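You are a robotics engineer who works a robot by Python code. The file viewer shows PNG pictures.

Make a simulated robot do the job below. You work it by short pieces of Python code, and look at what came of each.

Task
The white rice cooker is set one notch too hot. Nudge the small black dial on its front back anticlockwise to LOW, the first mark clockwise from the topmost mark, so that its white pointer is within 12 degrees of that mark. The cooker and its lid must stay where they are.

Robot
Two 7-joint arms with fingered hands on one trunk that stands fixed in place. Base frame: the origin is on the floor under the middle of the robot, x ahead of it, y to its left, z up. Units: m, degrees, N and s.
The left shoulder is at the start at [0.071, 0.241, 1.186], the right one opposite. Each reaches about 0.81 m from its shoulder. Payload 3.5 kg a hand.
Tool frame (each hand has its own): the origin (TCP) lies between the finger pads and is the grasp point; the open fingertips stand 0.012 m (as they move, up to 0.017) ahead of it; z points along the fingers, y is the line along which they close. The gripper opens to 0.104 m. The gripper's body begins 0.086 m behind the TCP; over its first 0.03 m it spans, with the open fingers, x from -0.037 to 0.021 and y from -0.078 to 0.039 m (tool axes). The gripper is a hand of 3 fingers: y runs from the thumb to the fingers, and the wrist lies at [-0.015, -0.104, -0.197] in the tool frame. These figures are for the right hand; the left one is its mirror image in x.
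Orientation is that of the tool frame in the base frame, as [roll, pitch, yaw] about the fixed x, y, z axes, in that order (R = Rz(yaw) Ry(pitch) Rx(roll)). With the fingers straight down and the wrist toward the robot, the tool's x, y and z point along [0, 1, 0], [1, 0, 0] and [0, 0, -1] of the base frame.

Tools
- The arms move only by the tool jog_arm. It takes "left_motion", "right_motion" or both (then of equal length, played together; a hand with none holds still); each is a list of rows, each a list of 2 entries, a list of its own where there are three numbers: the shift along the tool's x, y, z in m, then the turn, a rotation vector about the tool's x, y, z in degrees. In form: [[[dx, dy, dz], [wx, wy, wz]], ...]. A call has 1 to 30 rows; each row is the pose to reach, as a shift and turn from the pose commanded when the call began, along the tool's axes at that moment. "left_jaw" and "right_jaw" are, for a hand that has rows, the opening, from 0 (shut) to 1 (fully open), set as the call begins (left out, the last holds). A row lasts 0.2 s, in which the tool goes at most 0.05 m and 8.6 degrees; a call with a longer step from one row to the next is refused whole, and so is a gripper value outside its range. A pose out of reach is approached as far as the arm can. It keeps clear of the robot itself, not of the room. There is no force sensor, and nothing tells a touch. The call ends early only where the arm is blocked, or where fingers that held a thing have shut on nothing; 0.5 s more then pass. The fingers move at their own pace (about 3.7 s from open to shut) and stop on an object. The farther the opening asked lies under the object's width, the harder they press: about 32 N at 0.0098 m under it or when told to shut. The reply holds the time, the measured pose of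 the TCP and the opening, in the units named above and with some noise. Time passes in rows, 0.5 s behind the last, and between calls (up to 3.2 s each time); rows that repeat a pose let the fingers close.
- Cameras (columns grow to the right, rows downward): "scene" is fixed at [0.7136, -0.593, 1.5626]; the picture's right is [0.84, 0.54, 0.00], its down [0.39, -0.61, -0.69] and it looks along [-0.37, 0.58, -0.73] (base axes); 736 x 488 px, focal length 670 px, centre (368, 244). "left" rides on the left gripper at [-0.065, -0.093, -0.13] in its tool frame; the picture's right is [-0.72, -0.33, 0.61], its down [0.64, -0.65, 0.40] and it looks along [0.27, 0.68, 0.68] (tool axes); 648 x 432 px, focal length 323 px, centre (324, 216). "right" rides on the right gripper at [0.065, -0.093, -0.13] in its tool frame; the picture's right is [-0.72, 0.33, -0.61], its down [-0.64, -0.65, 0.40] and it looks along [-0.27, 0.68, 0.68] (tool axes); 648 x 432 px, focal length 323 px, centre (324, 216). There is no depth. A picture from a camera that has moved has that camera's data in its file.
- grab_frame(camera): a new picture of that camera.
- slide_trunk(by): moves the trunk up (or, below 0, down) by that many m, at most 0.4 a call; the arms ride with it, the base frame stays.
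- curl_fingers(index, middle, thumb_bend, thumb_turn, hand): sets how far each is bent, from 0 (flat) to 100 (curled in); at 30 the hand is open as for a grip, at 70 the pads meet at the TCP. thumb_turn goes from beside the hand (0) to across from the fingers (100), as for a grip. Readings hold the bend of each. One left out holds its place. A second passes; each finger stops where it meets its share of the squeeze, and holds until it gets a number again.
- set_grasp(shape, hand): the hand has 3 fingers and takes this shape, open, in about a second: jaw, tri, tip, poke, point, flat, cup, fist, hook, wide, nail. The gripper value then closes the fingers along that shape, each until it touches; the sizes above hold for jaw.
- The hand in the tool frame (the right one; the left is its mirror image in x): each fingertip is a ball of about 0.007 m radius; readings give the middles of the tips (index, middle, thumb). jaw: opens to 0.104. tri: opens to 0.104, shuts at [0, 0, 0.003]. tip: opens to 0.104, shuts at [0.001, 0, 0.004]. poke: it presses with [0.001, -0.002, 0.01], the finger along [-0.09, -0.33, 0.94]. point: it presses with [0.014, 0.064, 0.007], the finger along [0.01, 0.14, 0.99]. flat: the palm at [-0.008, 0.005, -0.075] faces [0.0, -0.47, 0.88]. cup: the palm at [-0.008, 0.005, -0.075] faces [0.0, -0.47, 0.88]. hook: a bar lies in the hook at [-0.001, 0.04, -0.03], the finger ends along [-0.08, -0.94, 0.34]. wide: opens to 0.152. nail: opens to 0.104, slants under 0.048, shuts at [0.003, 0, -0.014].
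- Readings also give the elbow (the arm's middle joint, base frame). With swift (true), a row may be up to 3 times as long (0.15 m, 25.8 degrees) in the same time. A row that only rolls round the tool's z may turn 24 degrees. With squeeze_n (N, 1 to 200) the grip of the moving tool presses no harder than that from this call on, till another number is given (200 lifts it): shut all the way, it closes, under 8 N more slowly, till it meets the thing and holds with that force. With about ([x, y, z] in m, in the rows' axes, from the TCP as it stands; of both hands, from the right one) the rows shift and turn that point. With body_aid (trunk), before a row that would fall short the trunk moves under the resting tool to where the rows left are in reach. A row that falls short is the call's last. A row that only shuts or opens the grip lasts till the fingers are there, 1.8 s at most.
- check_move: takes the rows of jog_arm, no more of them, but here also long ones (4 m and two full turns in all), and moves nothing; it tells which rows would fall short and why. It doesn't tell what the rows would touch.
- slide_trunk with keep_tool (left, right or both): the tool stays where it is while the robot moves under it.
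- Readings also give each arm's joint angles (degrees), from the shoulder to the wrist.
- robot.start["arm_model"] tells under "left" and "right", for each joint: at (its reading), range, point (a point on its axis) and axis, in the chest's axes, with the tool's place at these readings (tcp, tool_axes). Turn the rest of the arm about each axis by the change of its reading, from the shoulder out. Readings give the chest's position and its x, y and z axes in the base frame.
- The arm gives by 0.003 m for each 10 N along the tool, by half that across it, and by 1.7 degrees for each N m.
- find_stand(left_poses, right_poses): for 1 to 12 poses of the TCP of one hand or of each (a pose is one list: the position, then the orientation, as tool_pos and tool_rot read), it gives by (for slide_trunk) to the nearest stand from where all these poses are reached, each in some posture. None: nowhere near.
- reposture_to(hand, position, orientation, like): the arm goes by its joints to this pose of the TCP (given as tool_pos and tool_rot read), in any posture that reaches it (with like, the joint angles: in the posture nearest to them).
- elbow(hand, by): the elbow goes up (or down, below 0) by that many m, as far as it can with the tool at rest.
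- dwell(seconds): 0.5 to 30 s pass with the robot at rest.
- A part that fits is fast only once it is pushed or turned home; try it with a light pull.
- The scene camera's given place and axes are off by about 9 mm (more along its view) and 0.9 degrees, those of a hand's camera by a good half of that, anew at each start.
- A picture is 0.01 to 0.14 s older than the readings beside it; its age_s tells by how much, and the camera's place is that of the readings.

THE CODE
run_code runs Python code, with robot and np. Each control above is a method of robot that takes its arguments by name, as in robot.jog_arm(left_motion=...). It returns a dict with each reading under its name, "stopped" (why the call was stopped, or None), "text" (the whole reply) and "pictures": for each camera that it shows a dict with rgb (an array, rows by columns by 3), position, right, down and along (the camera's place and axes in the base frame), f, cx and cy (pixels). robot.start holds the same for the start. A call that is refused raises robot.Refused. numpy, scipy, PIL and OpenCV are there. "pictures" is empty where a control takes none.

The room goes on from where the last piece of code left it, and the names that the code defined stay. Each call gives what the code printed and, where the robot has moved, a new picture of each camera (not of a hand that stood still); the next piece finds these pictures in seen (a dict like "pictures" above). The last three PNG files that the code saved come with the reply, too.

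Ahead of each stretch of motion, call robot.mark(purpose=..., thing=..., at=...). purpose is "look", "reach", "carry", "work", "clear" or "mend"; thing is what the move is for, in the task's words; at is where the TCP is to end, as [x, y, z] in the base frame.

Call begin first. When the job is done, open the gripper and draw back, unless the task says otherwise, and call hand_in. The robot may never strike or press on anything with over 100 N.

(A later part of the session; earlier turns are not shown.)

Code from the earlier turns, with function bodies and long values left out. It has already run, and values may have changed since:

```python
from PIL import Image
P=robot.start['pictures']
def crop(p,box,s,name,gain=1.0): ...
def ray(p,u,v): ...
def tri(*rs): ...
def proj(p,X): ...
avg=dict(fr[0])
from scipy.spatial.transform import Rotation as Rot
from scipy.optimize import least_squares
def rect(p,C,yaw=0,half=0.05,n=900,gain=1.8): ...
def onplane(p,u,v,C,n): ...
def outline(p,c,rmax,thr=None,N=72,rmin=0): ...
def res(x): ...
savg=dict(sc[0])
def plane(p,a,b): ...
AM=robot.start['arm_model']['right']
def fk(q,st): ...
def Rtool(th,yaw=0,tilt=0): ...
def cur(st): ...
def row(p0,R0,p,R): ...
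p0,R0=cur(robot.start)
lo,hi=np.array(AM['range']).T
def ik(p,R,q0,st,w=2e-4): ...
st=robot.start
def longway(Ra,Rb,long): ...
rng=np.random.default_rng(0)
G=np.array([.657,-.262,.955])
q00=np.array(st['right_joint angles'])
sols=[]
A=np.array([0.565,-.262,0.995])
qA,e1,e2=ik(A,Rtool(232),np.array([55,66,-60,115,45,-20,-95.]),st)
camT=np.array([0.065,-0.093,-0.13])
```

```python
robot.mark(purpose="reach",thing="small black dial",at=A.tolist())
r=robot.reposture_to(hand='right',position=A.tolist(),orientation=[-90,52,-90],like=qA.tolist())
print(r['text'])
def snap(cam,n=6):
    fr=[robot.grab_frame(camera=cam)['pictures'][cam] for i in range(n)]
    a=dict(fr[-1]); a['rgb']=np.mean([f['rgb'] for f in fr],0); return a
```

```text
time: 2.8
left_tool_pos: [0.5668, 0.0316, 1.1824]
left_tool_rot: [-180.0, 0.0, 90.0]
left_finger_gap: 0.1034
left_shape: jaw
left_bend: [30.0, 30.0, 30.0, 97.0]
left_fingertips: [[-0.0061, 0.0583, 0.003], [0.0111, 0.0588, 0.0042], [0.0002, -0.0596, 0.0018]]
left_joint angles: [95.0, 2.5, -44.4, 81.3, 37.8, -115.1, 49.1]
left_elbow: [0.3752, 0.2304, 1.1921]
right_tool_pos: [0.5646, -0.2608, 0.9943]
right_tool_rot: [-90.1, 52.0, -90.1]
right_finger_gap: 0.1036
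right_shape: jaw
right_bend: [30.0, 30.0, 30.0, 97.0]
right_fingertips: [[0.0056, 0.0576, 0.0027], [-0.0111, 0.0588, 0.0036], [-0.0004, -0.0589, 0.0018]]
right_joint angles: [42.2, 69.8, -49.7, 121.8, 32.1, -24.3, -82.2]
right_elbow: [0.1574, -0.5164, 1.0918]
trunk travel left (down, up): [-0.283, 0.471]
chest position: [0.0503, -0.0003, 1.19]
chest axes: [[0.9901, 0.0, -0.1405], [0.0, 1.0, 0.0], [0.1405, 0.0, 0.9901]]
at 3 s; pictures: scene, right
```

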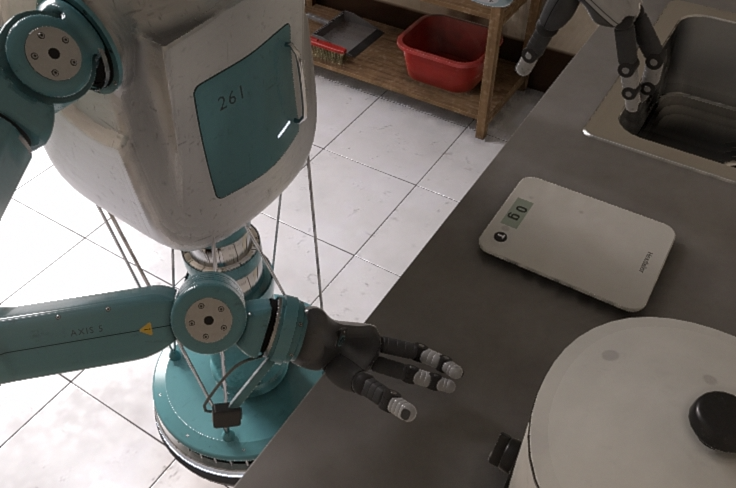

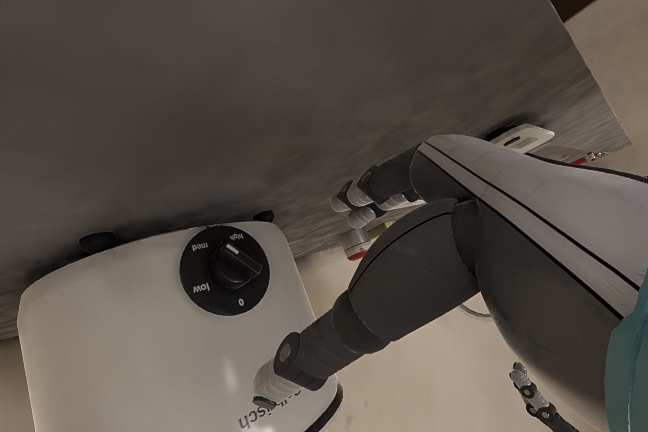

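```python
rA=r
r2=snap('right'); s2=snap('scene')
crop(r2,(170,215,280,325),9,'a.png',1.8)
crop(s2,(370,330,540,488),6,'b.png',1.6)
pA,RA=cur(r)
tips=np.array(r['right_fingertips'])@RA.T+pA
print('tips',tips,'\nscene',proj(s2,tips),'\nright',proj(r2,tips))
crop(r2,(240,170,400,420),4,'c.png',1.6)
print({k:v for k,v in r2.items() if k!='rgb'})
```

```text
tips [[ 0.5673 -0.2189  0.9544]
 [ 0.5682 -0.2076  0.9668]
 [ 0.5664 -0.307   1.0309]] 
scene [[442.9397 368.3005]
 [449.7175 354.602 ]
 [402.498  391.0558]] 
right [[341.034  205.2576]
 [358.2632 220.9747]
 [269.7839 394.4206]]
{'position': array([ 0.4349, -0.3755,  1.0009]), 'right': array([-0.6147,  0.6987,  0.3659]), 'down': array([ 0.4053, -0.1181,  0.9065]), 'along': array([ 0.6767,  0.7056, -0.2107]), 'f': 323.0, 'cx': 324.0, 'cy': 216.0, 'age_s': 0.026}
at 3 s; pictures: a.png, b.png, c.png
```

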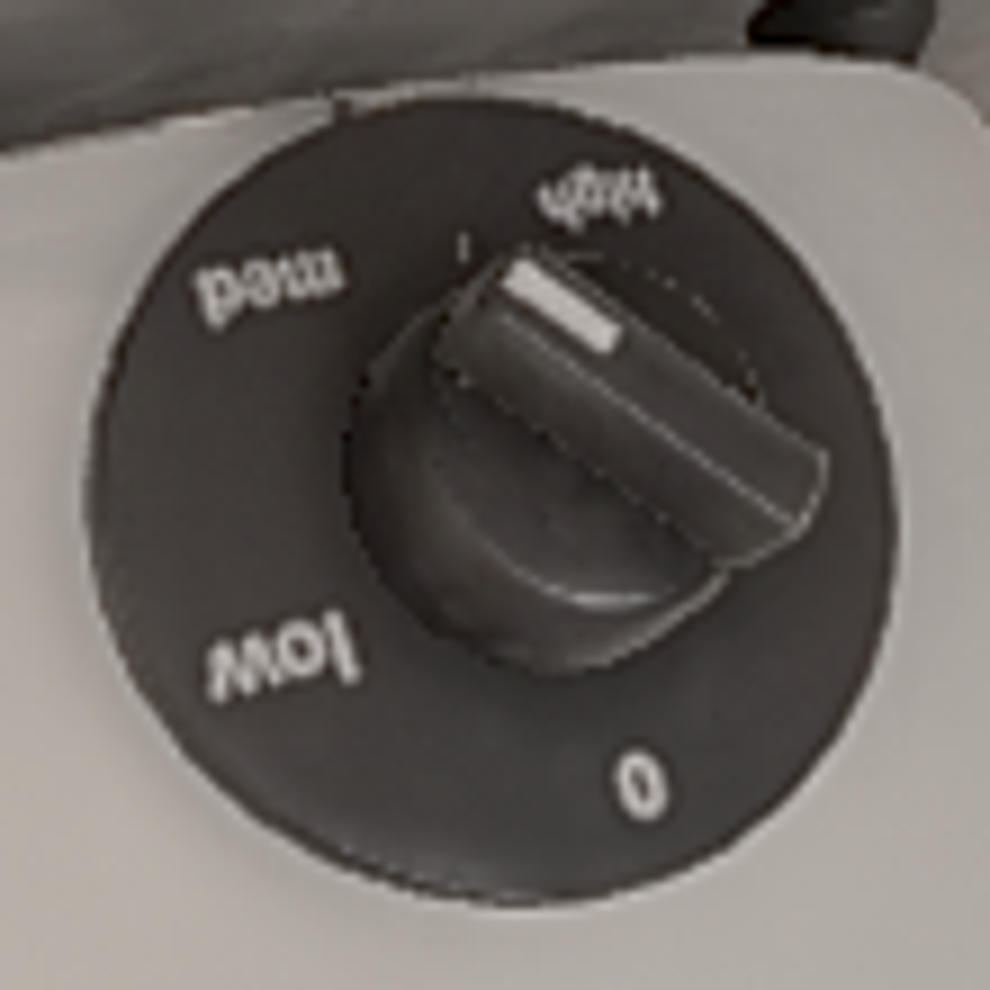

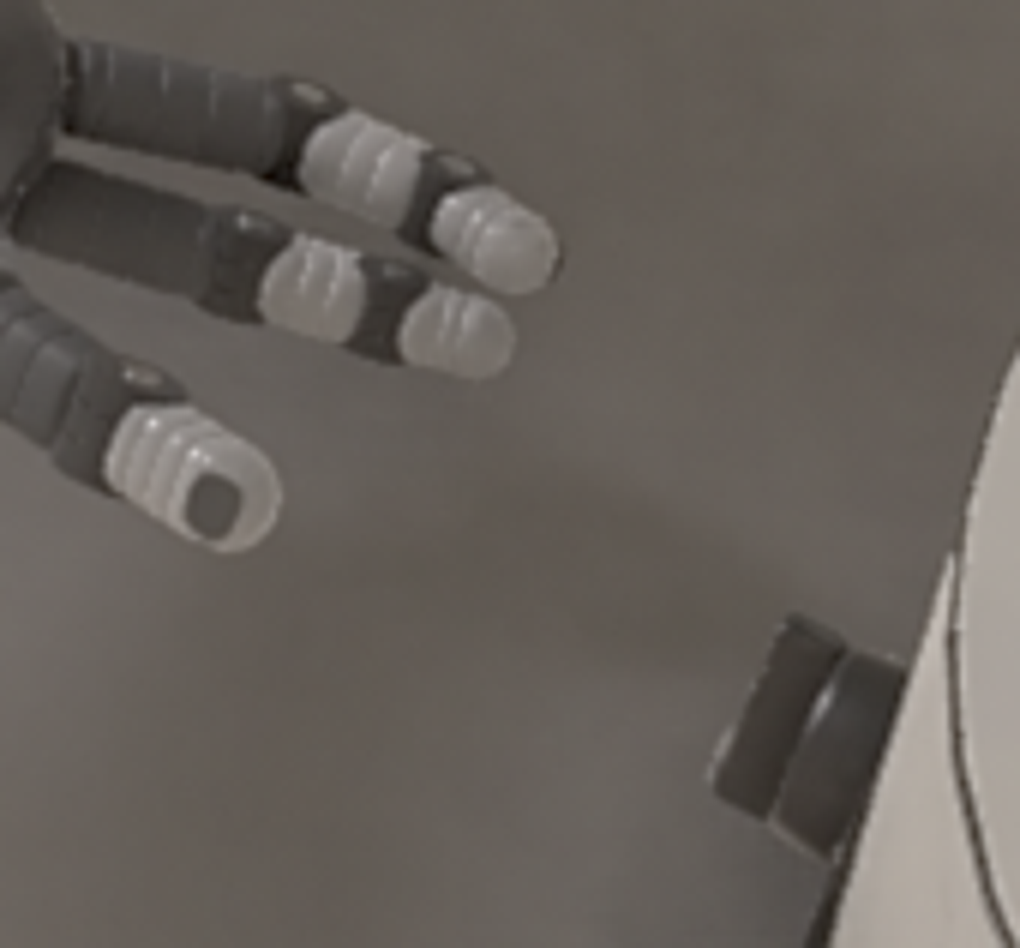

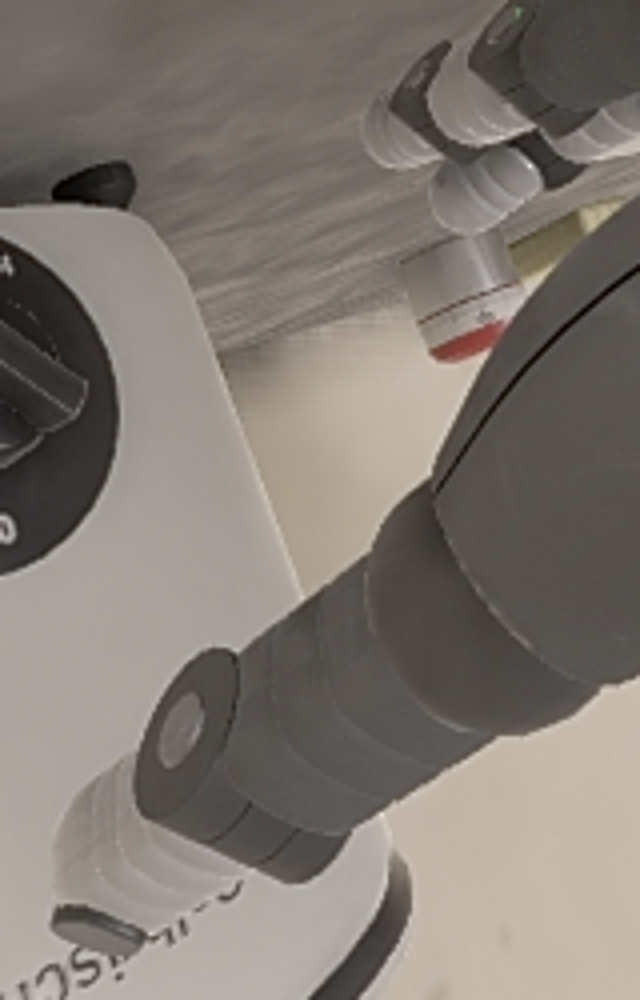

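```python
def adj(p,e):
    M=np.stack([p['right'],p['down'],p['along']],1); M2=M@Rot.from_rotvec(e[3:],degrees=True).as_matrix()
    q=dict(p); q['position']=np.array(p['position'])+M@e[:3]; q['right'],q['down'],q['along']=M2.T; return q
def cp(o,s,d): return {k:(o[0]+u/s,o[1]+v/s) for k,(u,v) in d.items()}
views=[('h',avg,cp((230,65),11,dict(zero=(524,346),low=(597,574),med=(447,668),high=(260,512),ptr=(346,636),tail=(333,440)))),
       ('h',r2,cp((170,215),9,dict(zero=(642,785),low=(283,660),med=(270,290),high=(600,195),ptr=(562,306),tail=(812,490)))),
       ('s',savg,cp((470,415),14,dict(ptr=(275,570),tail=(445,250))))]
o1=outline(avg,(269.3,107),29,rmin=15); o1=o1[(o1[:,3]<70)|(o1[:,3]>175)]
o2=outline(r2,(224.5,270.5),54,rmin=38); o2=o2[(o2[:,3]<235)|(o2[:,3]>275)]
outs=[(avg,o1),(r2,o2)]
tipobs=[('s',s2,tips,np.array([(448.3,386.3),(455.8,371.7),(408.7,413.3)]),1.2),('h',r2,tips,np.array([(340,202.5),(357,218.8),(267,390)]),2.)]
def dialpts(x):
    C=x[12:15];a=np.radians(x[15]);n=np.array([np.cos(a),np.sin(a),0]);rr=np.array([np.sin(a),-np.cos(a),0]);up=np.array([0,0,1.])
    pol=lambda t,r_,h=0:C+r_*(np.sin(np.radians(t))*rr+np.cos(np.radians(t))*up)-h*n
    D={k:pol(x[21+2*i],x[22+2*i]) for i,k in enumerate(['zero','low','med','high'])}
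    D['ptr']=pol(x[18],x[19],x[17]);D['tail']=pol(x[18]+180,x[20],x[17])
    return C,n,D,pol
def resid(x):
    E=dict(h=x[:6],s=x[6:12]);C,n,D,pol=dialpts(x);R_=[x[:3]/.003,x[3:6]/.35,x[6:9]/[.006,.006,.01],x[9:12]/.6]
    for c,p,ob in views:
        q=adj(p,E[c])
        for k,uv in ob.items(): R_.append((proj(q,D[k])-uv)/0.5)
    for p,o in outs:
        q=adj(p,E['h']); sg=np.linalg.norm(C-q['position'])/323*0.8
        R_.append(np.array([np.linalg.norm(onplane(q,u,v,C,n)-C)-x[16] for u,v in o[:,:2]])/sg)
    for c,p,X,uv,sg in tipobs: R_.append(((proj(adj(p,E[c]),X)-uv)/sg).ravel())
    return np.concatenate(R_)
x0=np.r_[np.zeros(12),.675,-.261,.955,0,.036,.022,142,.012,.017,0,.027,70,.027,140,.029,210,.029]
def fit(x0):
    s=least_squares(resid,x0,x_scale='jac',loss='soft_l1'); sd=np.sqrt(np.diag(np.linalg.inv(s.jac.T@s.jac)))
    print('cost',s.cost,'\nhand',s.x[:6],'\nscene',s.x[6:12],'\nC,yaw',s.x[12:16],sd[12:16],'\nR,h,ptr',s.x[16:21],sd[16:21],'\nmarks',s.x[21:]); return s.x
X=fit(x0)
C,n,D,pol=dialpts(X)
Image.fromarray(np.hstack([rect(adj(r2,X[:6]),C,X[15],n=600),rect(adj(r2,X[:6]),C-n*X[17],X[15],n=600)])).save('a.png')
# bar height from scene picture
q=adj(savg,X[6:12])
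for h in (0.010,0.011,0.012,0.013,0.014): print(h,(proj(q,pol(X[18]+180,X[20],h))-(470,415))*14)
n1,o1_=plane(adj(P['scene'],X[6:12]),(236,486),(575,58))
for uv in [(0,115),(278,320)]: print('edge',onplane(adj(avg,X[:6]),*uv,o1_,n1))
print('feet',tri(ray(adj(avg,X[:6]),295.5,151),ray(adj(r2,X[:6]),97,236)))
```

```text
cost 24.84703733941044 
hand [ 0.0033  0.0014 -0.0019  0.1042 -0.8825 -0.1313] 
scene [-0.0033 -0.0129  0.0062  0.3652 -0.1399  0.1111] 
C,yaw [ 0.6649 -0.258   0.9594  0.2679] [0.0015 0.0009 0.0008 0.7447] 
R,h,ptr [  0.0359   0.0269 140.292    0.0101   0.0155] [0.0003 0.0008 1.6883 0.0004 0.0005] 
marks [ -2.8371   0.0276  69.4303   0.026  141.4255   0.027  211.8041   0.0285]
0.01 [654.57   372.5328]
0.011 [641.0575 365.283 ]
0.012 [627.5606 358.0415]
0.013 [614.0795 350.8085]
0.014 [600.6139 343.5839]
edge [ 0.429  -0.0854  0.9094]
edge [ 0.4304 -0.4458  0.9061]
feet (array([ 0.6943, -0.3321,  0.9085]), [np.float64(0.0010892839286104049), np.float64(0.0010892839286104428)])
at 3 s; pictures: a.png
```

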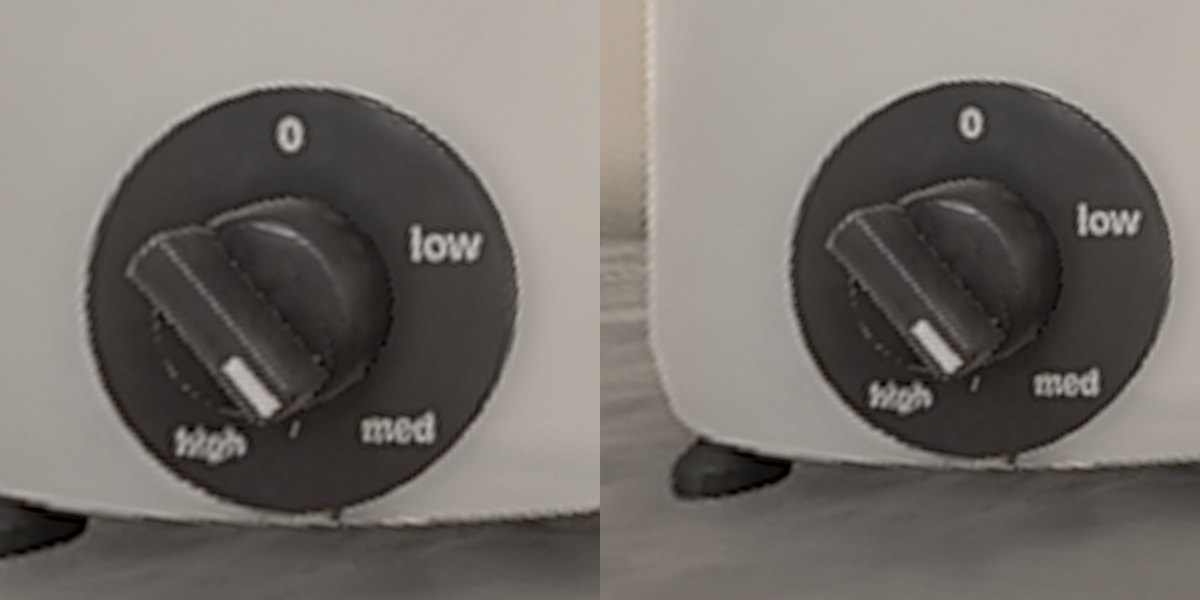

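```python
def Rg(th,tilt=5): return Rtool(th)@Rot.from_euler('x',-tilt,degrees=True).as_matrix()
cmd=[A.copy(),Rtool(232)]
def line(p,R,N):
    p0,R0=cmd; d,w=map(np.array,row(p0,R0,p,R))
    ss=0.5-0.5*np.cos(np.pi*np.arange(1,N+1)/N)
    return [[(d*s).tolist(),(w*s).tolist()] for s in ss]
B=np.array([0.612,-0.258,0.964])
cmd=[pA,RA]
rows=line(B,Rg(231),12)
print(robot.check_move(right_motion=rows)['text'])
robot.mark(purpose="reach",thing="small black dial",at=B.tolist())
r=robot.jog_arm(right_motion=rows,right_jaw=0.24); cmd=[B,Rg(231)]
def show(r): print(r['stopped'],*[l for l in r['text'].split('\n') if not l.startswith('left')],sep='\n')
show(r)
```

```text
every row is in reach
right fingertips at the last pose, as now bent (base frame): [[0.61, -0.218, 0.924], [0.611, -0.206, 0.936], [0.62, -0.305, 1.002]]
None
time: 5.7
right_tool_pos: [0.6113, -0.2599, 0.9644]
right_tool_rot: [-94.9, 51.1, -89.8]
right_finger_gap: 0.0238
right_shape: jaw
right_bend: [60.0, 61.0, 61.0, 100.0]
right_fingertips: [[0.0064, 0.0201, 0.0039], [-0.0109, 0.0197, 0.0043], [0.0002, -0.0212, 0.0029]]
right_joint angles: [58.7, 64.3, -66.7, 106.4, 56.0, -17.8, -104.8]
right_elbow: [0.1951, -0.5018, 1.0979]
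right joints allow a turn about the tool's z of: [280.0, -190.0]
trunk travel left (down, up): [-0.283, 0.471]
chest position: [0.0504, -0.0003, 1.1899]
chest axes: [[0.9901, 0.0, -0.1406], [0.0, 1.0, 0.0], [0.1406, 0.0, 0.9901]]
at 6 s; pictures: scene, right
```

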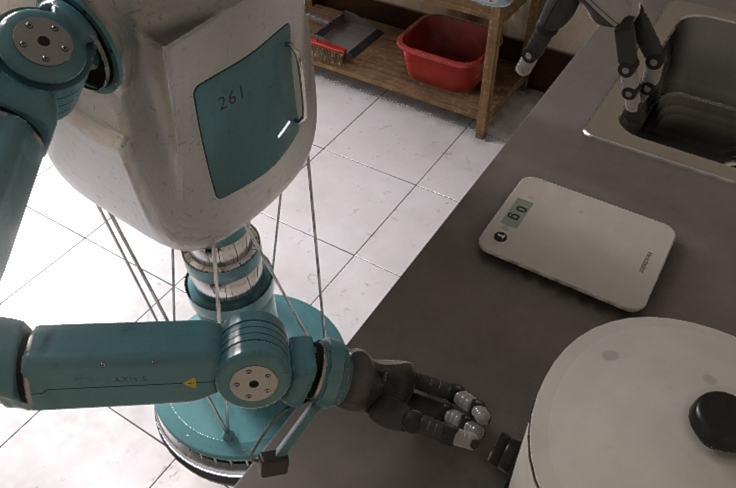

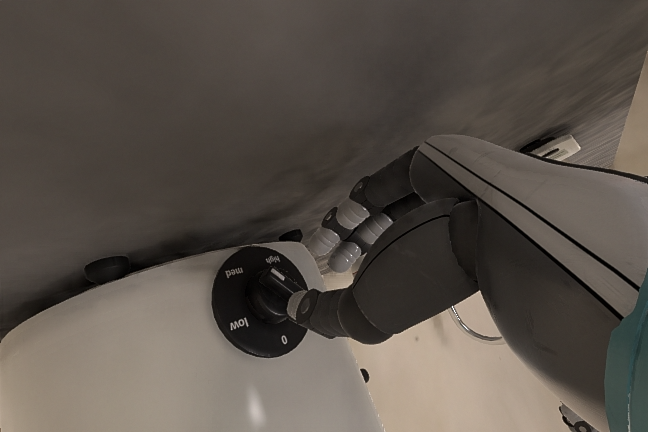

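```python
rB=r; pB,RB=cur(r); r3=snap('right'); s3=snap('scene')
tipsB=np.array(r['right_fingertips'])@RB.T+pB
crop(r3,(205,195,385,365),6,'a.png',1.9)
crop(s3,(430,375,540,488),9,'b.png',1.9)
crop(r3,(70,210,320,300),5,'c.png',2.2)
print('scene tips',(proj(adj(s3,X[6:12]),tipsB)-(430,375))*9)
print('hand tips',(proj(adj(r3,X[:6]),tipsB)-(205,195))*6)
for k in D: print(k,(proj(adj(r3,X[:6]),D[k])-(205,195))*6)
print(r3['position'],pB+RB@camT, r['pictures']['right']['position'] if r['pictures'] else None)
```

```text
scene tips [[404.4654 519.7227]
 [464.0882 388.1978]
 [339.5275 595.8001]]
hand tips [[698.7886 293.7195]
 [821.3402 406.5813]
 [588.1839 690.7463]]
zero [480.2286 853.778 ]
low [212.213  759.9911]
med [183.4583 455.2235]
high [414.629  376.3031]
ptr [445.3563 465.2906]
tail [637.8805 613.738 ]
[ 0.4907 -0.3844  0.9789] [ 0.4901 -0.3819  0.979 ] None
at 6 s; pictures: a.png, b.png, c.png
```

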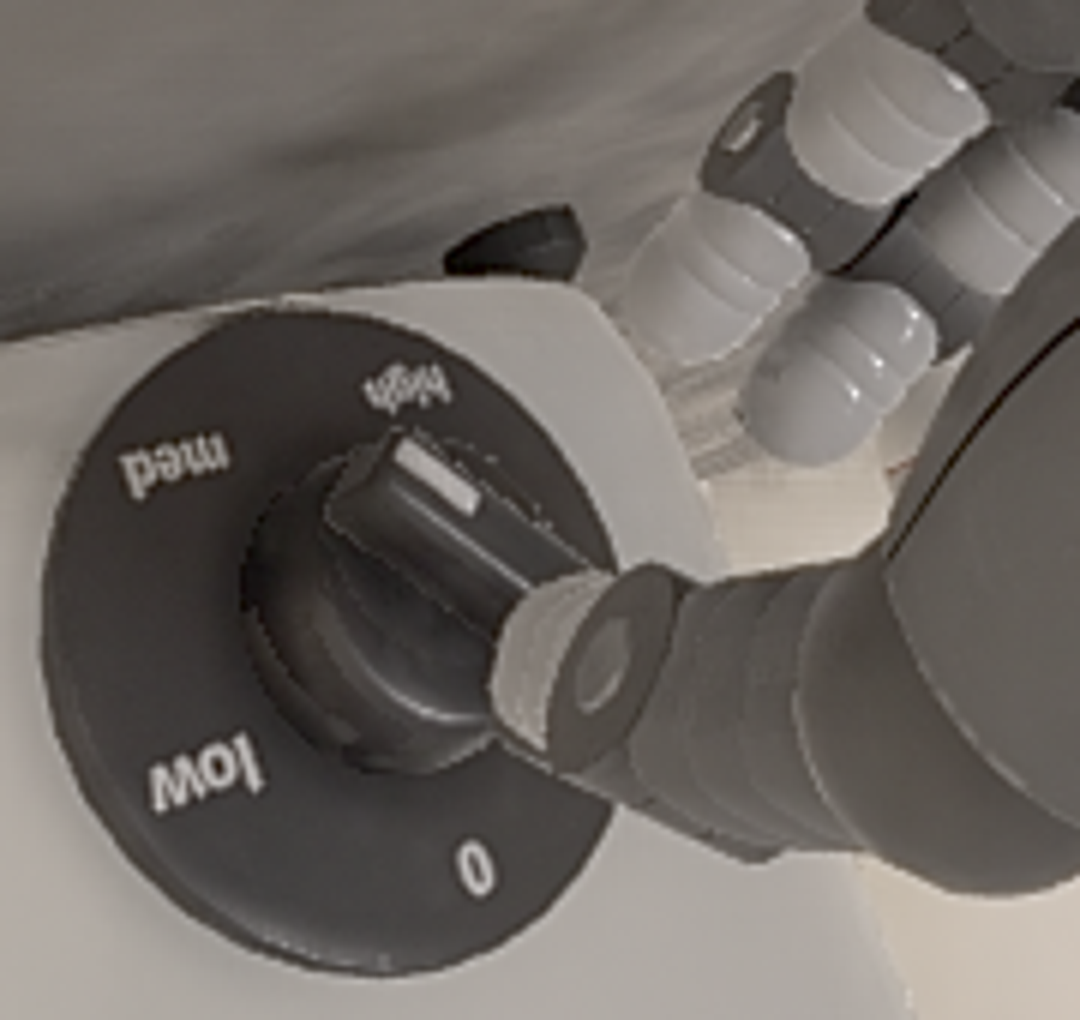

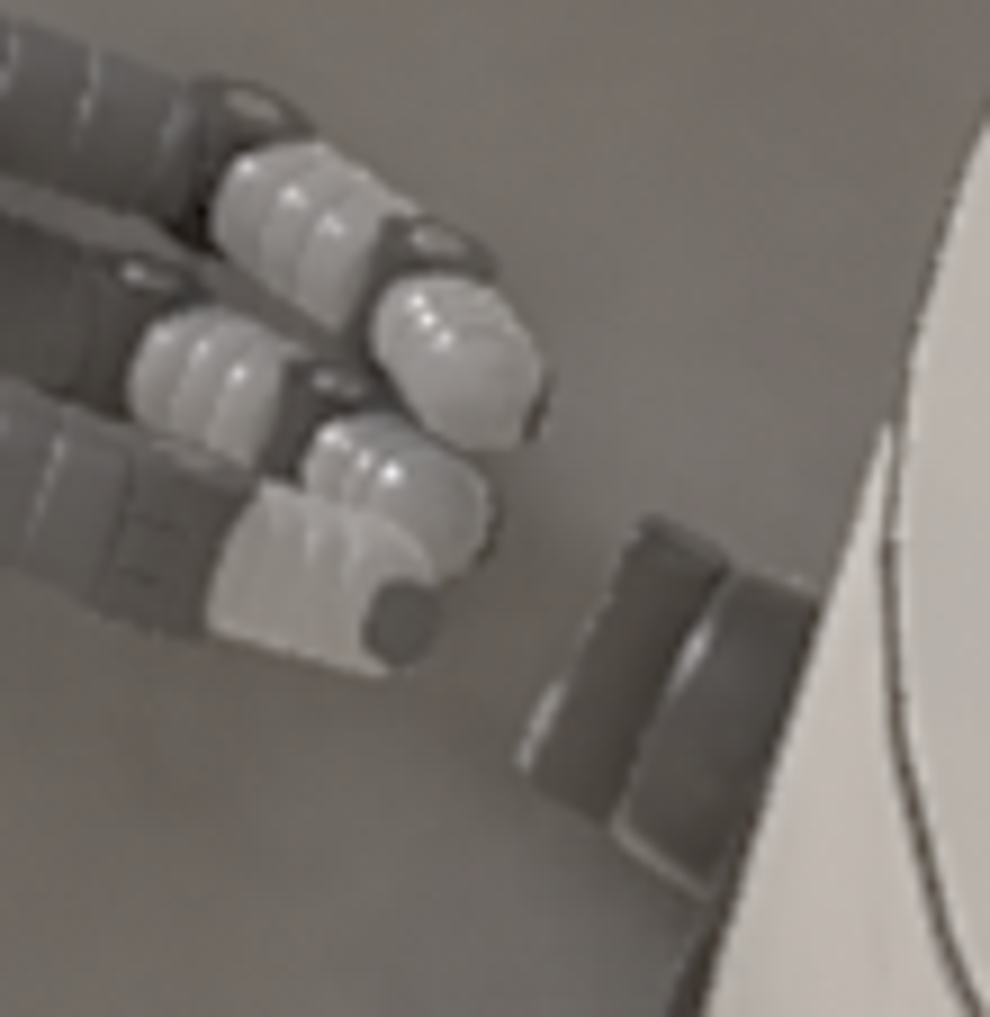

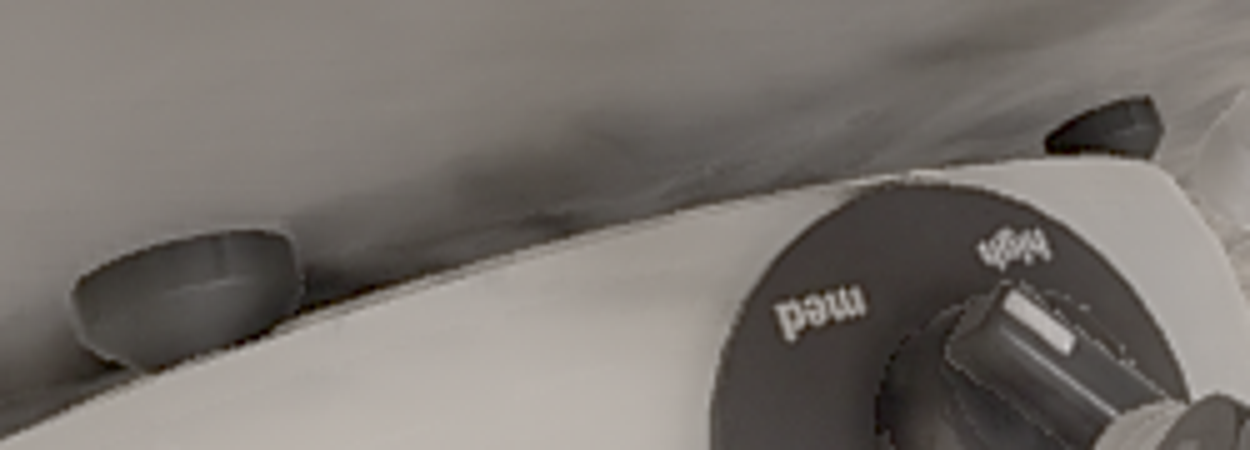

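```python
g=robot.grab_frame(camera='right'); print(g['text'][:900])
views.append(('h',r3,cp((205,195),6,dict(zero=(476,868),low=(205,776),med=(175,467),high=(408,388),ptr=(436,477)))))
o3=outline(r3,(260,302),66,rmin=42); o3=o3[((o3[:,3]>45)&(o3[:,3]<235))|((o3[:,3]>270)&(o3[:,3]<335))]
outs.append((r3,o3))
tipobs+=[('s',s3,tipsB,np.array([(425,520),(482,385),(362,598)])/9+(430,375),1.0),('h',r3,tipsB[:2],np.array([(688,298),(810,402)])/6+(205,195),1.5)]
def resid(x):
    E=dict(h=x[:6],s=x[6:12]);C,n,D,pol=dialpts(x);R_=[x[:3]/.003,x[3:6]/.35,x[6:9]/[.006,.006,.01],x[9:12]/.6,[(x[29]-.003)/.002]]
    def cam(c,p):
        e=E[c].copy()
        for i,pp in enumerate(hv):
            if p is pp: e=e+x[30+6*i:36+6*i]
        return adj(p,e)
    for i in range(len(hv)): R_+= [x[30+6*i:33+6*i]/.0005,x[33+6*i:36+6*i]/.1]
    for c,p,ob in views:
        q=cam(c,p)
        for k,uv in ob.items(): R_.append((proj(q,D[k])-uv)/0.5)
    for p,o in outs:
        q=cam('h',p); sg=np.linalg.norm(C-q['position'])/323*0.8
        d=q['along']+np.outer((o[:,0]-324)/323,q['right'])+np.outer((o[:,1]-216)/323,q['down']); rr=[]
        for CC in (C,C+n*x[29]):
            rr.append(np.linalg.norm(q['position']+d*(((CC-q['position'])@n)/(d@n))[:,None]-CC,axis=1))
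        R_.append((np.minimum(*rr)-x[16])/sg)
    for c,p,X_,uv,sg in tipobs: R_.append(((proj(cam(c,p),X_)-uv)/sg).ravel())
    return np.concatenate(R_)
hv=[avg,r2,r3]
X=fit(np.r_[X[:29],.003,np.zeros(18)])
C,n,D,pol=dialpts(X)
for c,p,X_,uv,sg in tipobs: print(c,(proj(adj(p,X[:6] if c=='h' else X[6:12]),X_)-uv).ravel())
q=adj(savg,X[6:12])
for h in (0.012,0.013,0.014,.015,.016,.017): print(h,(proj(q,pol(X[18]+180,X[20],h))-(470,415))*14)
H=[adj(p,X[:6]+X[30+6*i:36+6*i]) for i,p in enumerate(hv)]
n1,o1_=plane(q,(236,486),(575,58))
for uv in [(0,115),(278,320)]: print('edge',onplane(H[0],*uv,o1_,n1))
print('foot front bottom',tri(ray(H[0],200+470/5,766/5),ray(H[2],70+215/5,210+230/5)))
print('bar front',C-n*X[17])
```

```text
taken
cost 31.040588975253186 
hand [ 0.0038  0.001  -0.0008 -0.0286 -0.8937 -0.0148] 
scene [-0.0028 -0.0097  0.0155  0.5056 -0.0705  0.5458] 
C,yaw [ 0.6619 -0.2592  0.9603 -0.6291] [0.0011 0.0008 0.0006 0.6641] 
R,h,ptr [  0.0351   0.0252 140.1094   0.0101   0.0151] [0.0003 0.0007 1.3658 0.0003 0.0005] 
marks [ -2.1109   0.0274  69.1874   0.0262 140.1641   0.0267 211.7236   0.0276
   0.0033  -0.0001  -0.      -0.       0.0101  -0.0222  -0.0074  -0.0003
   0.0004  -0.0004  -0.0582  -0.0772   0.0024   0.0006  -0.0002   0.0003
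   0.0409   0.0679   0.0038]
s [ 1.2906 -0.507   0.6029  0.024   0.3436 -1.5054]
h [ 0.235   1.1505  0.596   0.5691 -0.9619  0.2761]
s [-0.6432  0.2344 -0.3706  0.3433 -0.8371  0.1718]
h [ 0.9743 -0.5886  1.2411  0.9271]
0.012 [614.1907 347.3139]
0.013 [600.5607 339.9066]
0.014 [586.9471 332.5083]
0.015 [573.3499 325.1189]
0.016 [559.769  317.7384]
0.017 [546.2046 310.3668]
edge [ 0.4302 -0.0858  0.909 ]
edge [ 0.4298 -0.4454  0.9073]
foot front bottom (array([ 0.6824, -0.3324,  0.9114]), [np.float64(0.0018726685360002768), np.float64(0.0018726685360003399)])
bar front [ 0.6367 -0.2589  0.9603]
at 6 s; pictures: none, as the robot has not moved
```

```python
for nm,uv in dict(pip=(358,186),dip=(205+742/6,195+128/6),pipback=(356,179),mcpback=(420,144)).items():
    for xt in (0.013,0.017):
        print(nm,RB.T@(onplane(H[2],*uv,pB+RB[:,0]*xt,RB[:,0])-pB))
for nm,uv in dict(pip=(430+255/9,375+103/9),dip=(430+440/9,375+242/9)).items():
    print('mid',nm,RB.T@(onplane(adj(s3,X[6:12]),*uv,pB-RB[:,0]*.019,RB[:,0])-pB))
crop(r3,(290,120,470,290),5,'a.png',1.9)
axisP=C-n*(0.015+0.0078)   # where the fingertip middles should lie
print(axisP)
R1=Rg(230.5)
Gp=axisP-R1@np.array([-0.0015,0,0.0037])
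print(Gp, (np.array(rB['right_fingertips'])@R1.T+Gp))
def turned(a):
    T=Rot.from_rotvec(-n*np.radians(a)).as_matrix(); return axisP+T@(Gp-axisP),T@R1
print(turned(70)[1][:,1],Rg(160.5)[:,1])
print(robot.check_move(right_motion=[row(pB,RB,*turned(a)) for a in range(0,71,7)])['text'])
```

```text
pip [ 0.013   0.047  -0.0253]
pip [ 0.017   0.0357 -0.0338]
dip [ 0.013   0.0327 -0.0059]
dip [ 0.017   0.0225 -0.016 ]
pipback [ 0.013   0.0594 -0.0186]
pipback [ 0.017   0.0472 -0.0276]
mcpback [ 0.013   0.0461 -0.0687]
mcpback [ 0.017   0.0349 -0.0738]
mid pip [-0.019   0.049  -0.0326]
mid dip [-0.019   0.0339 -0.0064]
[ 0.6391 -0.2589  0.9603]
[ 0.6354 -0.2601  0.9594] [[ 0.6375 -0.2485  0.9415]
 [ 0.6379 -0.2378  0.9551]
 [ 0.6401 -0.2764  0.9725]]
[-0.0992 -0.3318 -0.9381] [-0.0872 -0.3325 -0.9391]
every row is in reach
right fingertips at the last pose, as now bent (base frame): [[0.638, -0.272, 0.944], [0.639, -0.256, 0.94], [0.642, -0.253, 0.981]]
at 6 s; pictures: scene, a.png
```

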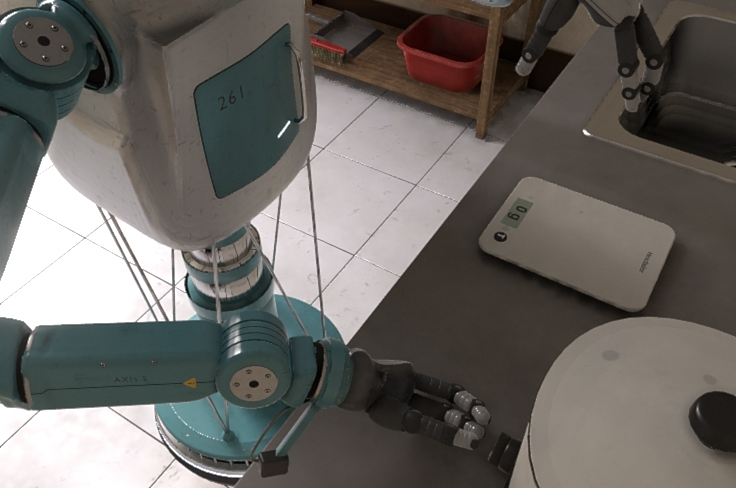

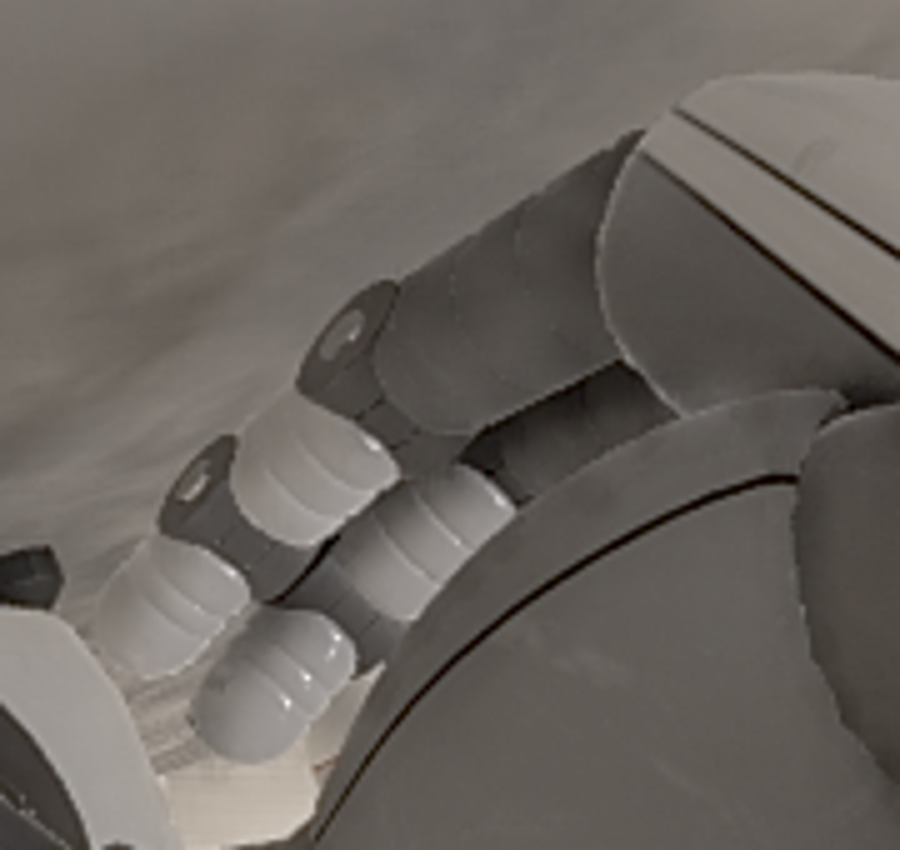

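```python
S3=adj(s3,X[6:12])
for nm,uh,us in (('pip',(358.2,186.2),(430+148/9,375+273/9)),('dip',(290+193/5,120+482/5),(430+338/9,375+382/9))):
  for w in (0.007,0.008,0.009):
    oh,dh=ray(H[2],*uh); os_,ds=ray(S3,*us)
    p,e=tri((oh-RB[:,0]*w,dh),(os_+RB[:,0]*w,ds)); print(nm,w,RB.T@(p-pB),e[0])
# counter height from near foot's bottom rim (circle on plane) in three views
crop(r2,(70,222,125,262),16,'a.png',2.4); crop(avg,(282,140,310,160),30,'b.png',2.4); crop(r3,(78,248,138,290),16,'c.png',2.4)
print('far corner',tri(ray(H[1],633,148),ray(H[2],633,148))[0])
oe,de=ray(H[1],556,10);oe2,de2=ray(H[1],631,145)
```

```text
pip 0.007 [ 0.0087  0.0363 -0.0345] 0.0014178780447419064
pip 0.008 [ 0.0086  0.0351 -0.0348] 0.0006813544423346019
pip 0.009 [ 0.0085  0.0338 -0.0352] 5.5169160072692894e-05
dip 0.007 [ 0.007   0.0289 -0.0102] 0.0007044744822548558
dip 0.008 [ 0.0069  0.0279 -0.0105] 6.936389835515713e-05
dip 0.009 [ 0.0068  0.0269 -0.0109] 0.0008432022789652898
far corner [0.4477 0.2901 0.959 ]
at 6 s; pictures: a.png, b.png, c.png
```

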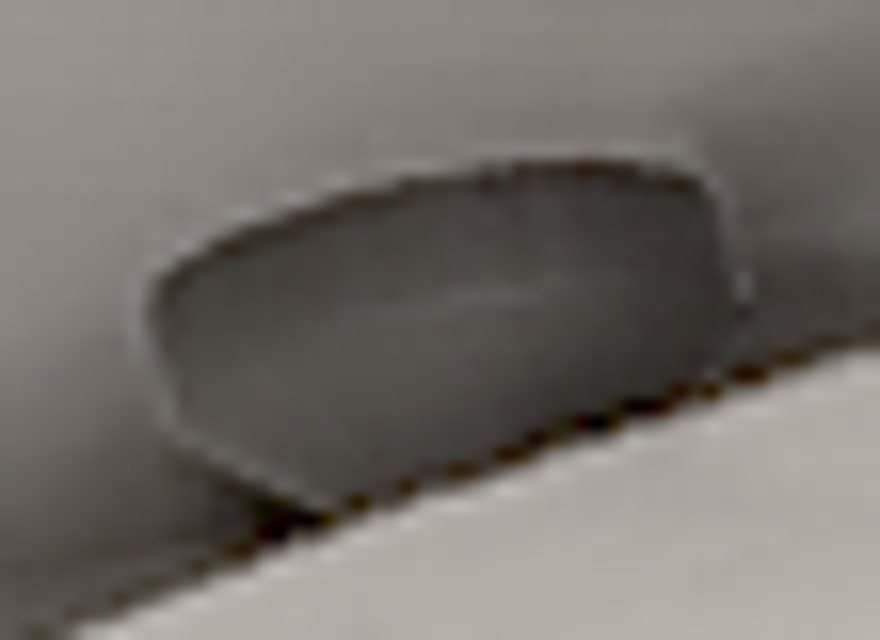

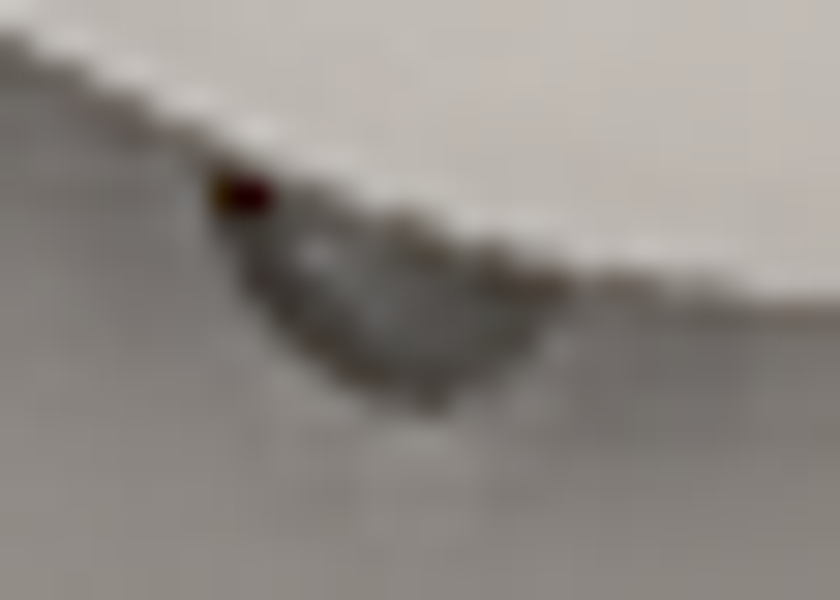

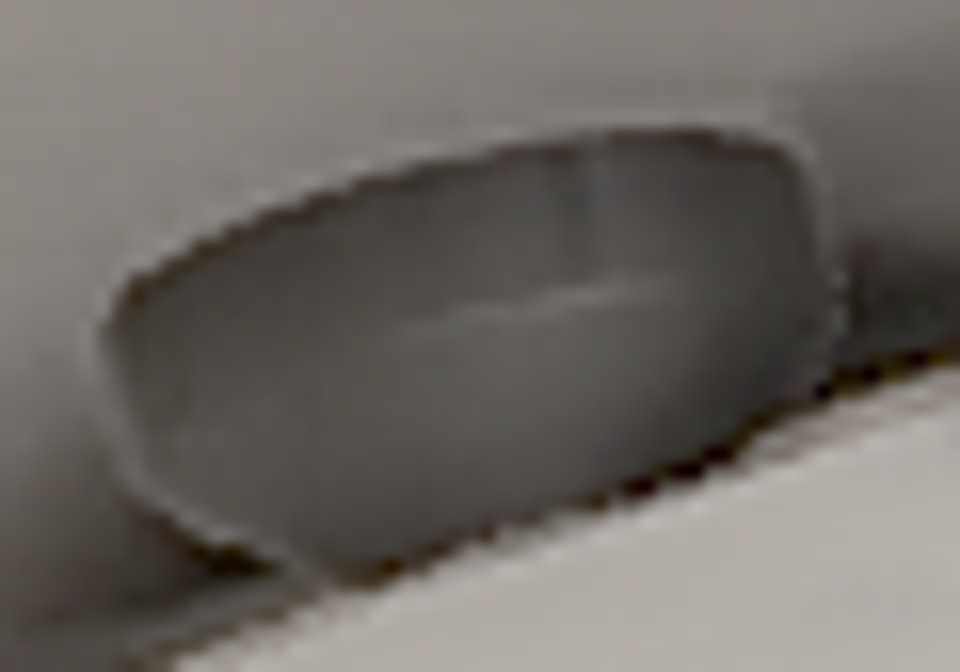

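```python
cmd=[np.array([0.612,-0.2596,0.9646]),Rg(231)]
robot.mark(purpose="reach",thing="small black dial",at=Gp.tolist())
r=robot.jog_arm(right_motion=line(Gp,R1,5),right_jaw=0.17); cmd=[Gp.copy(),R1]
show(r)
def look(r):
    a=snap('right'); b=snap('scene')
    crop(a,(215,195,395,375),6,'a.png',1.9); crop(b,(440,385,550,488),9,'b.png',1.9)
    p,R=cur(r); print('tips',np.array(r['right_fingertips'])@R.T+p); return a,b
r4,s4=look(r); rC=r
```

```text
None
time: 7.2
right_tool_pos: [0.636, -0.2598, 0.9603]
right_tool_rot: [-95.0, 50.5, -90.0]
right_finger_gap: 0.0188
right_shape: jaw
right_bend: [64.0, 63.0, 63.0, 100.0]
right_fingertips: [[0.0058, 0.015, 0.0032], [-0.012, 0.0155, 0.004], [-0.0002, -0.0168, 0.0032]]
right_joint angles: [63.1, 60.9, -70.4, 100.4, 62.2, -17.3, -111.1]
right_elbow: [0.2182, -0.4877, 1.0965]
right joints allow a turn about the tool's z of: [10.0, -190.0]
trunk travel left (down, up): [-0.283, 0.471]
chest position: [0.0502, -0.0004, 1.19]
chest axes: [[0.9901, 0.0, -0.1403], [0.0, 1.0, 0.0001], [0.1403, -0.0001, 0.9901]]
tips [[ 0.6379 -0.2517  0.9461]
 [ 0.6386 -0.24    0.9595]
 [ 0.6407 -0.2724  0.9709]]
at 7 s; pictures: scene, right, a.png, b.png
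```

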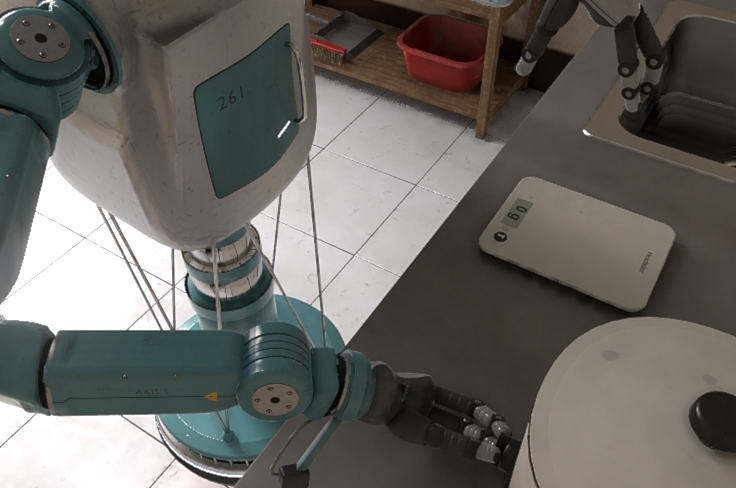

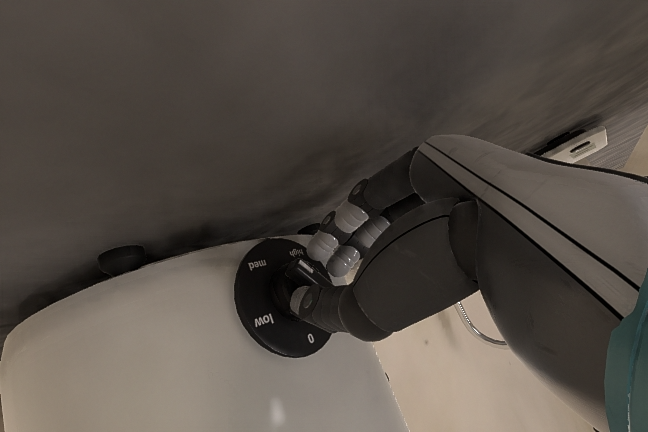

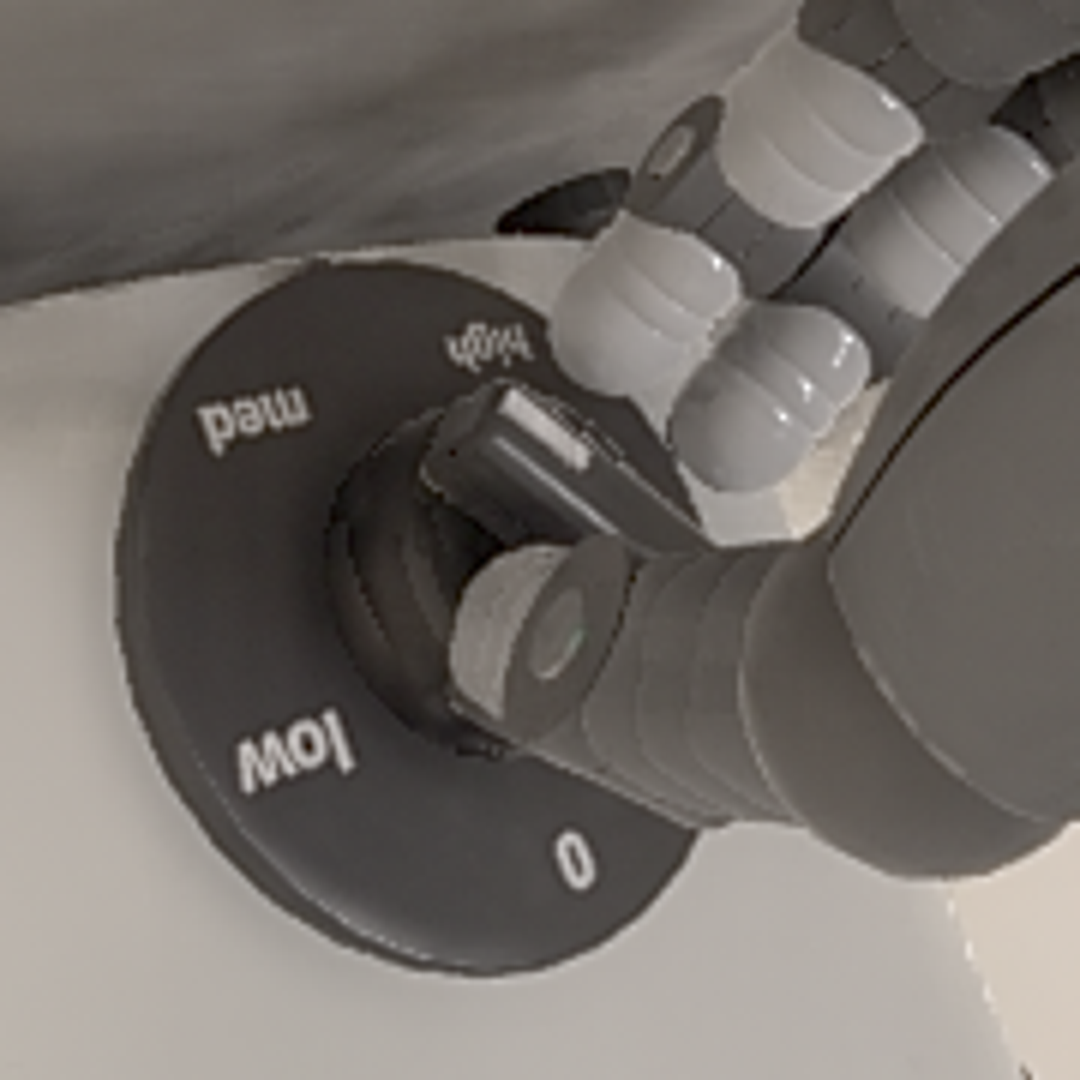

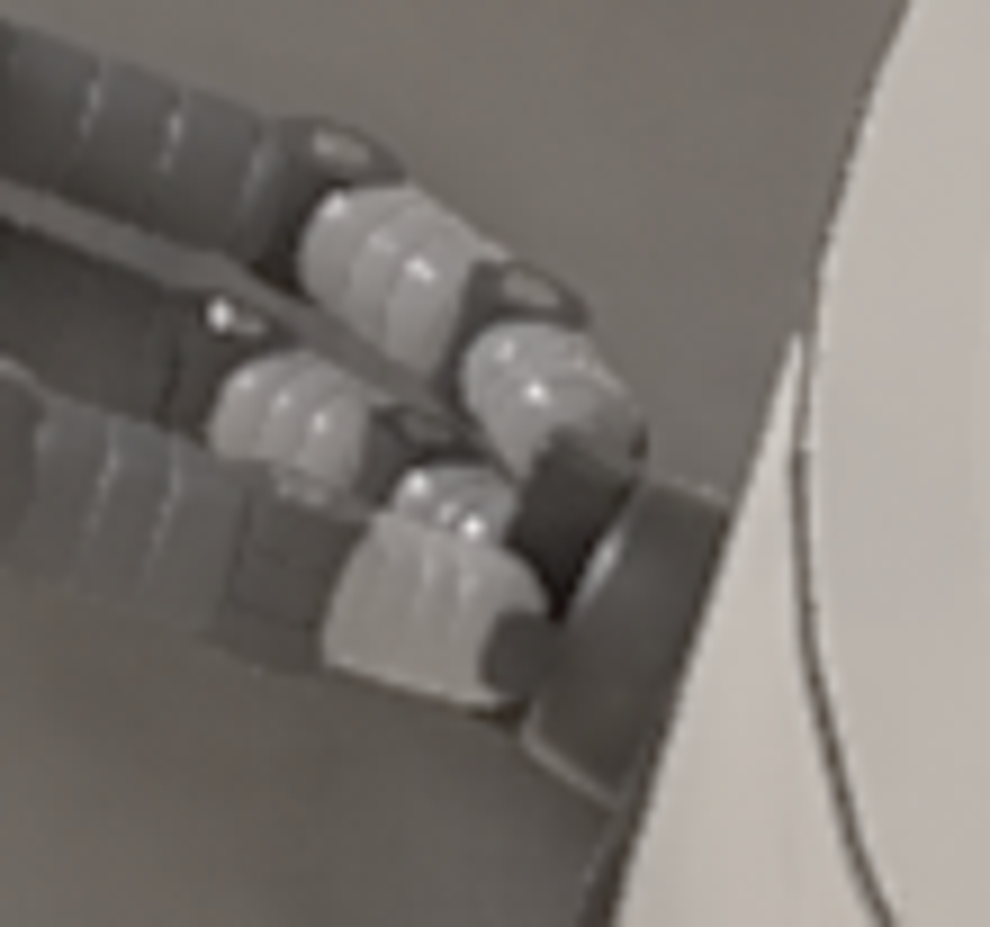

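```python
robot.mark(purpose="reach",thing="small black dial",at=Gp.tolist())
r=robot.jog_arm(right_motion=[[[0,0,0],[0,0,0]]],right_jaw=0.0,squeeze_n=14)
show(r); r5,s5=look(r); rD=r
```

```text
None
time: 8.9
right_tool_pos: [0.6358, -0.2605, 0.9594]
right_tool_rot: [-95.0, 50.2, -89.9]
right_finger_gap: 0.0047
right_shape: jaw
right_bend: [70.0, 70.0, 65.0, 100.0]
right_fingertips: [[0.0057, 0.0058, 0.004], [-0.0114, 0.0061, 0.0042], [0.0007, -0.0127, 0.002]]
right_joint angles: [63.1, 60.9, -70.4, 100.4, 62.0, -17.4, -111.0]
right_elbow: [0.2182, -0.4877, 1.0965]
right joints allow a turn about the tool's z of: [10.0, -190.0]
trunk travel left (down, up): [-0.283, 0.471]
chest position: [0.0506, -0.0003, 1.1899]
chest axes: [[0.99, 0.0, -0.1408], [0.0, 1.0, 0.0], [0.1408, 0.0, 0.99]]
tips [[ 0.6393 -0.2594  0.9511]
 [ 0.6394 -0.2482  0.964 ]
 [ 0.6389 -0.2705  0.9668]]
at 9 s; pictures: scene, right, a.png, b.png
```

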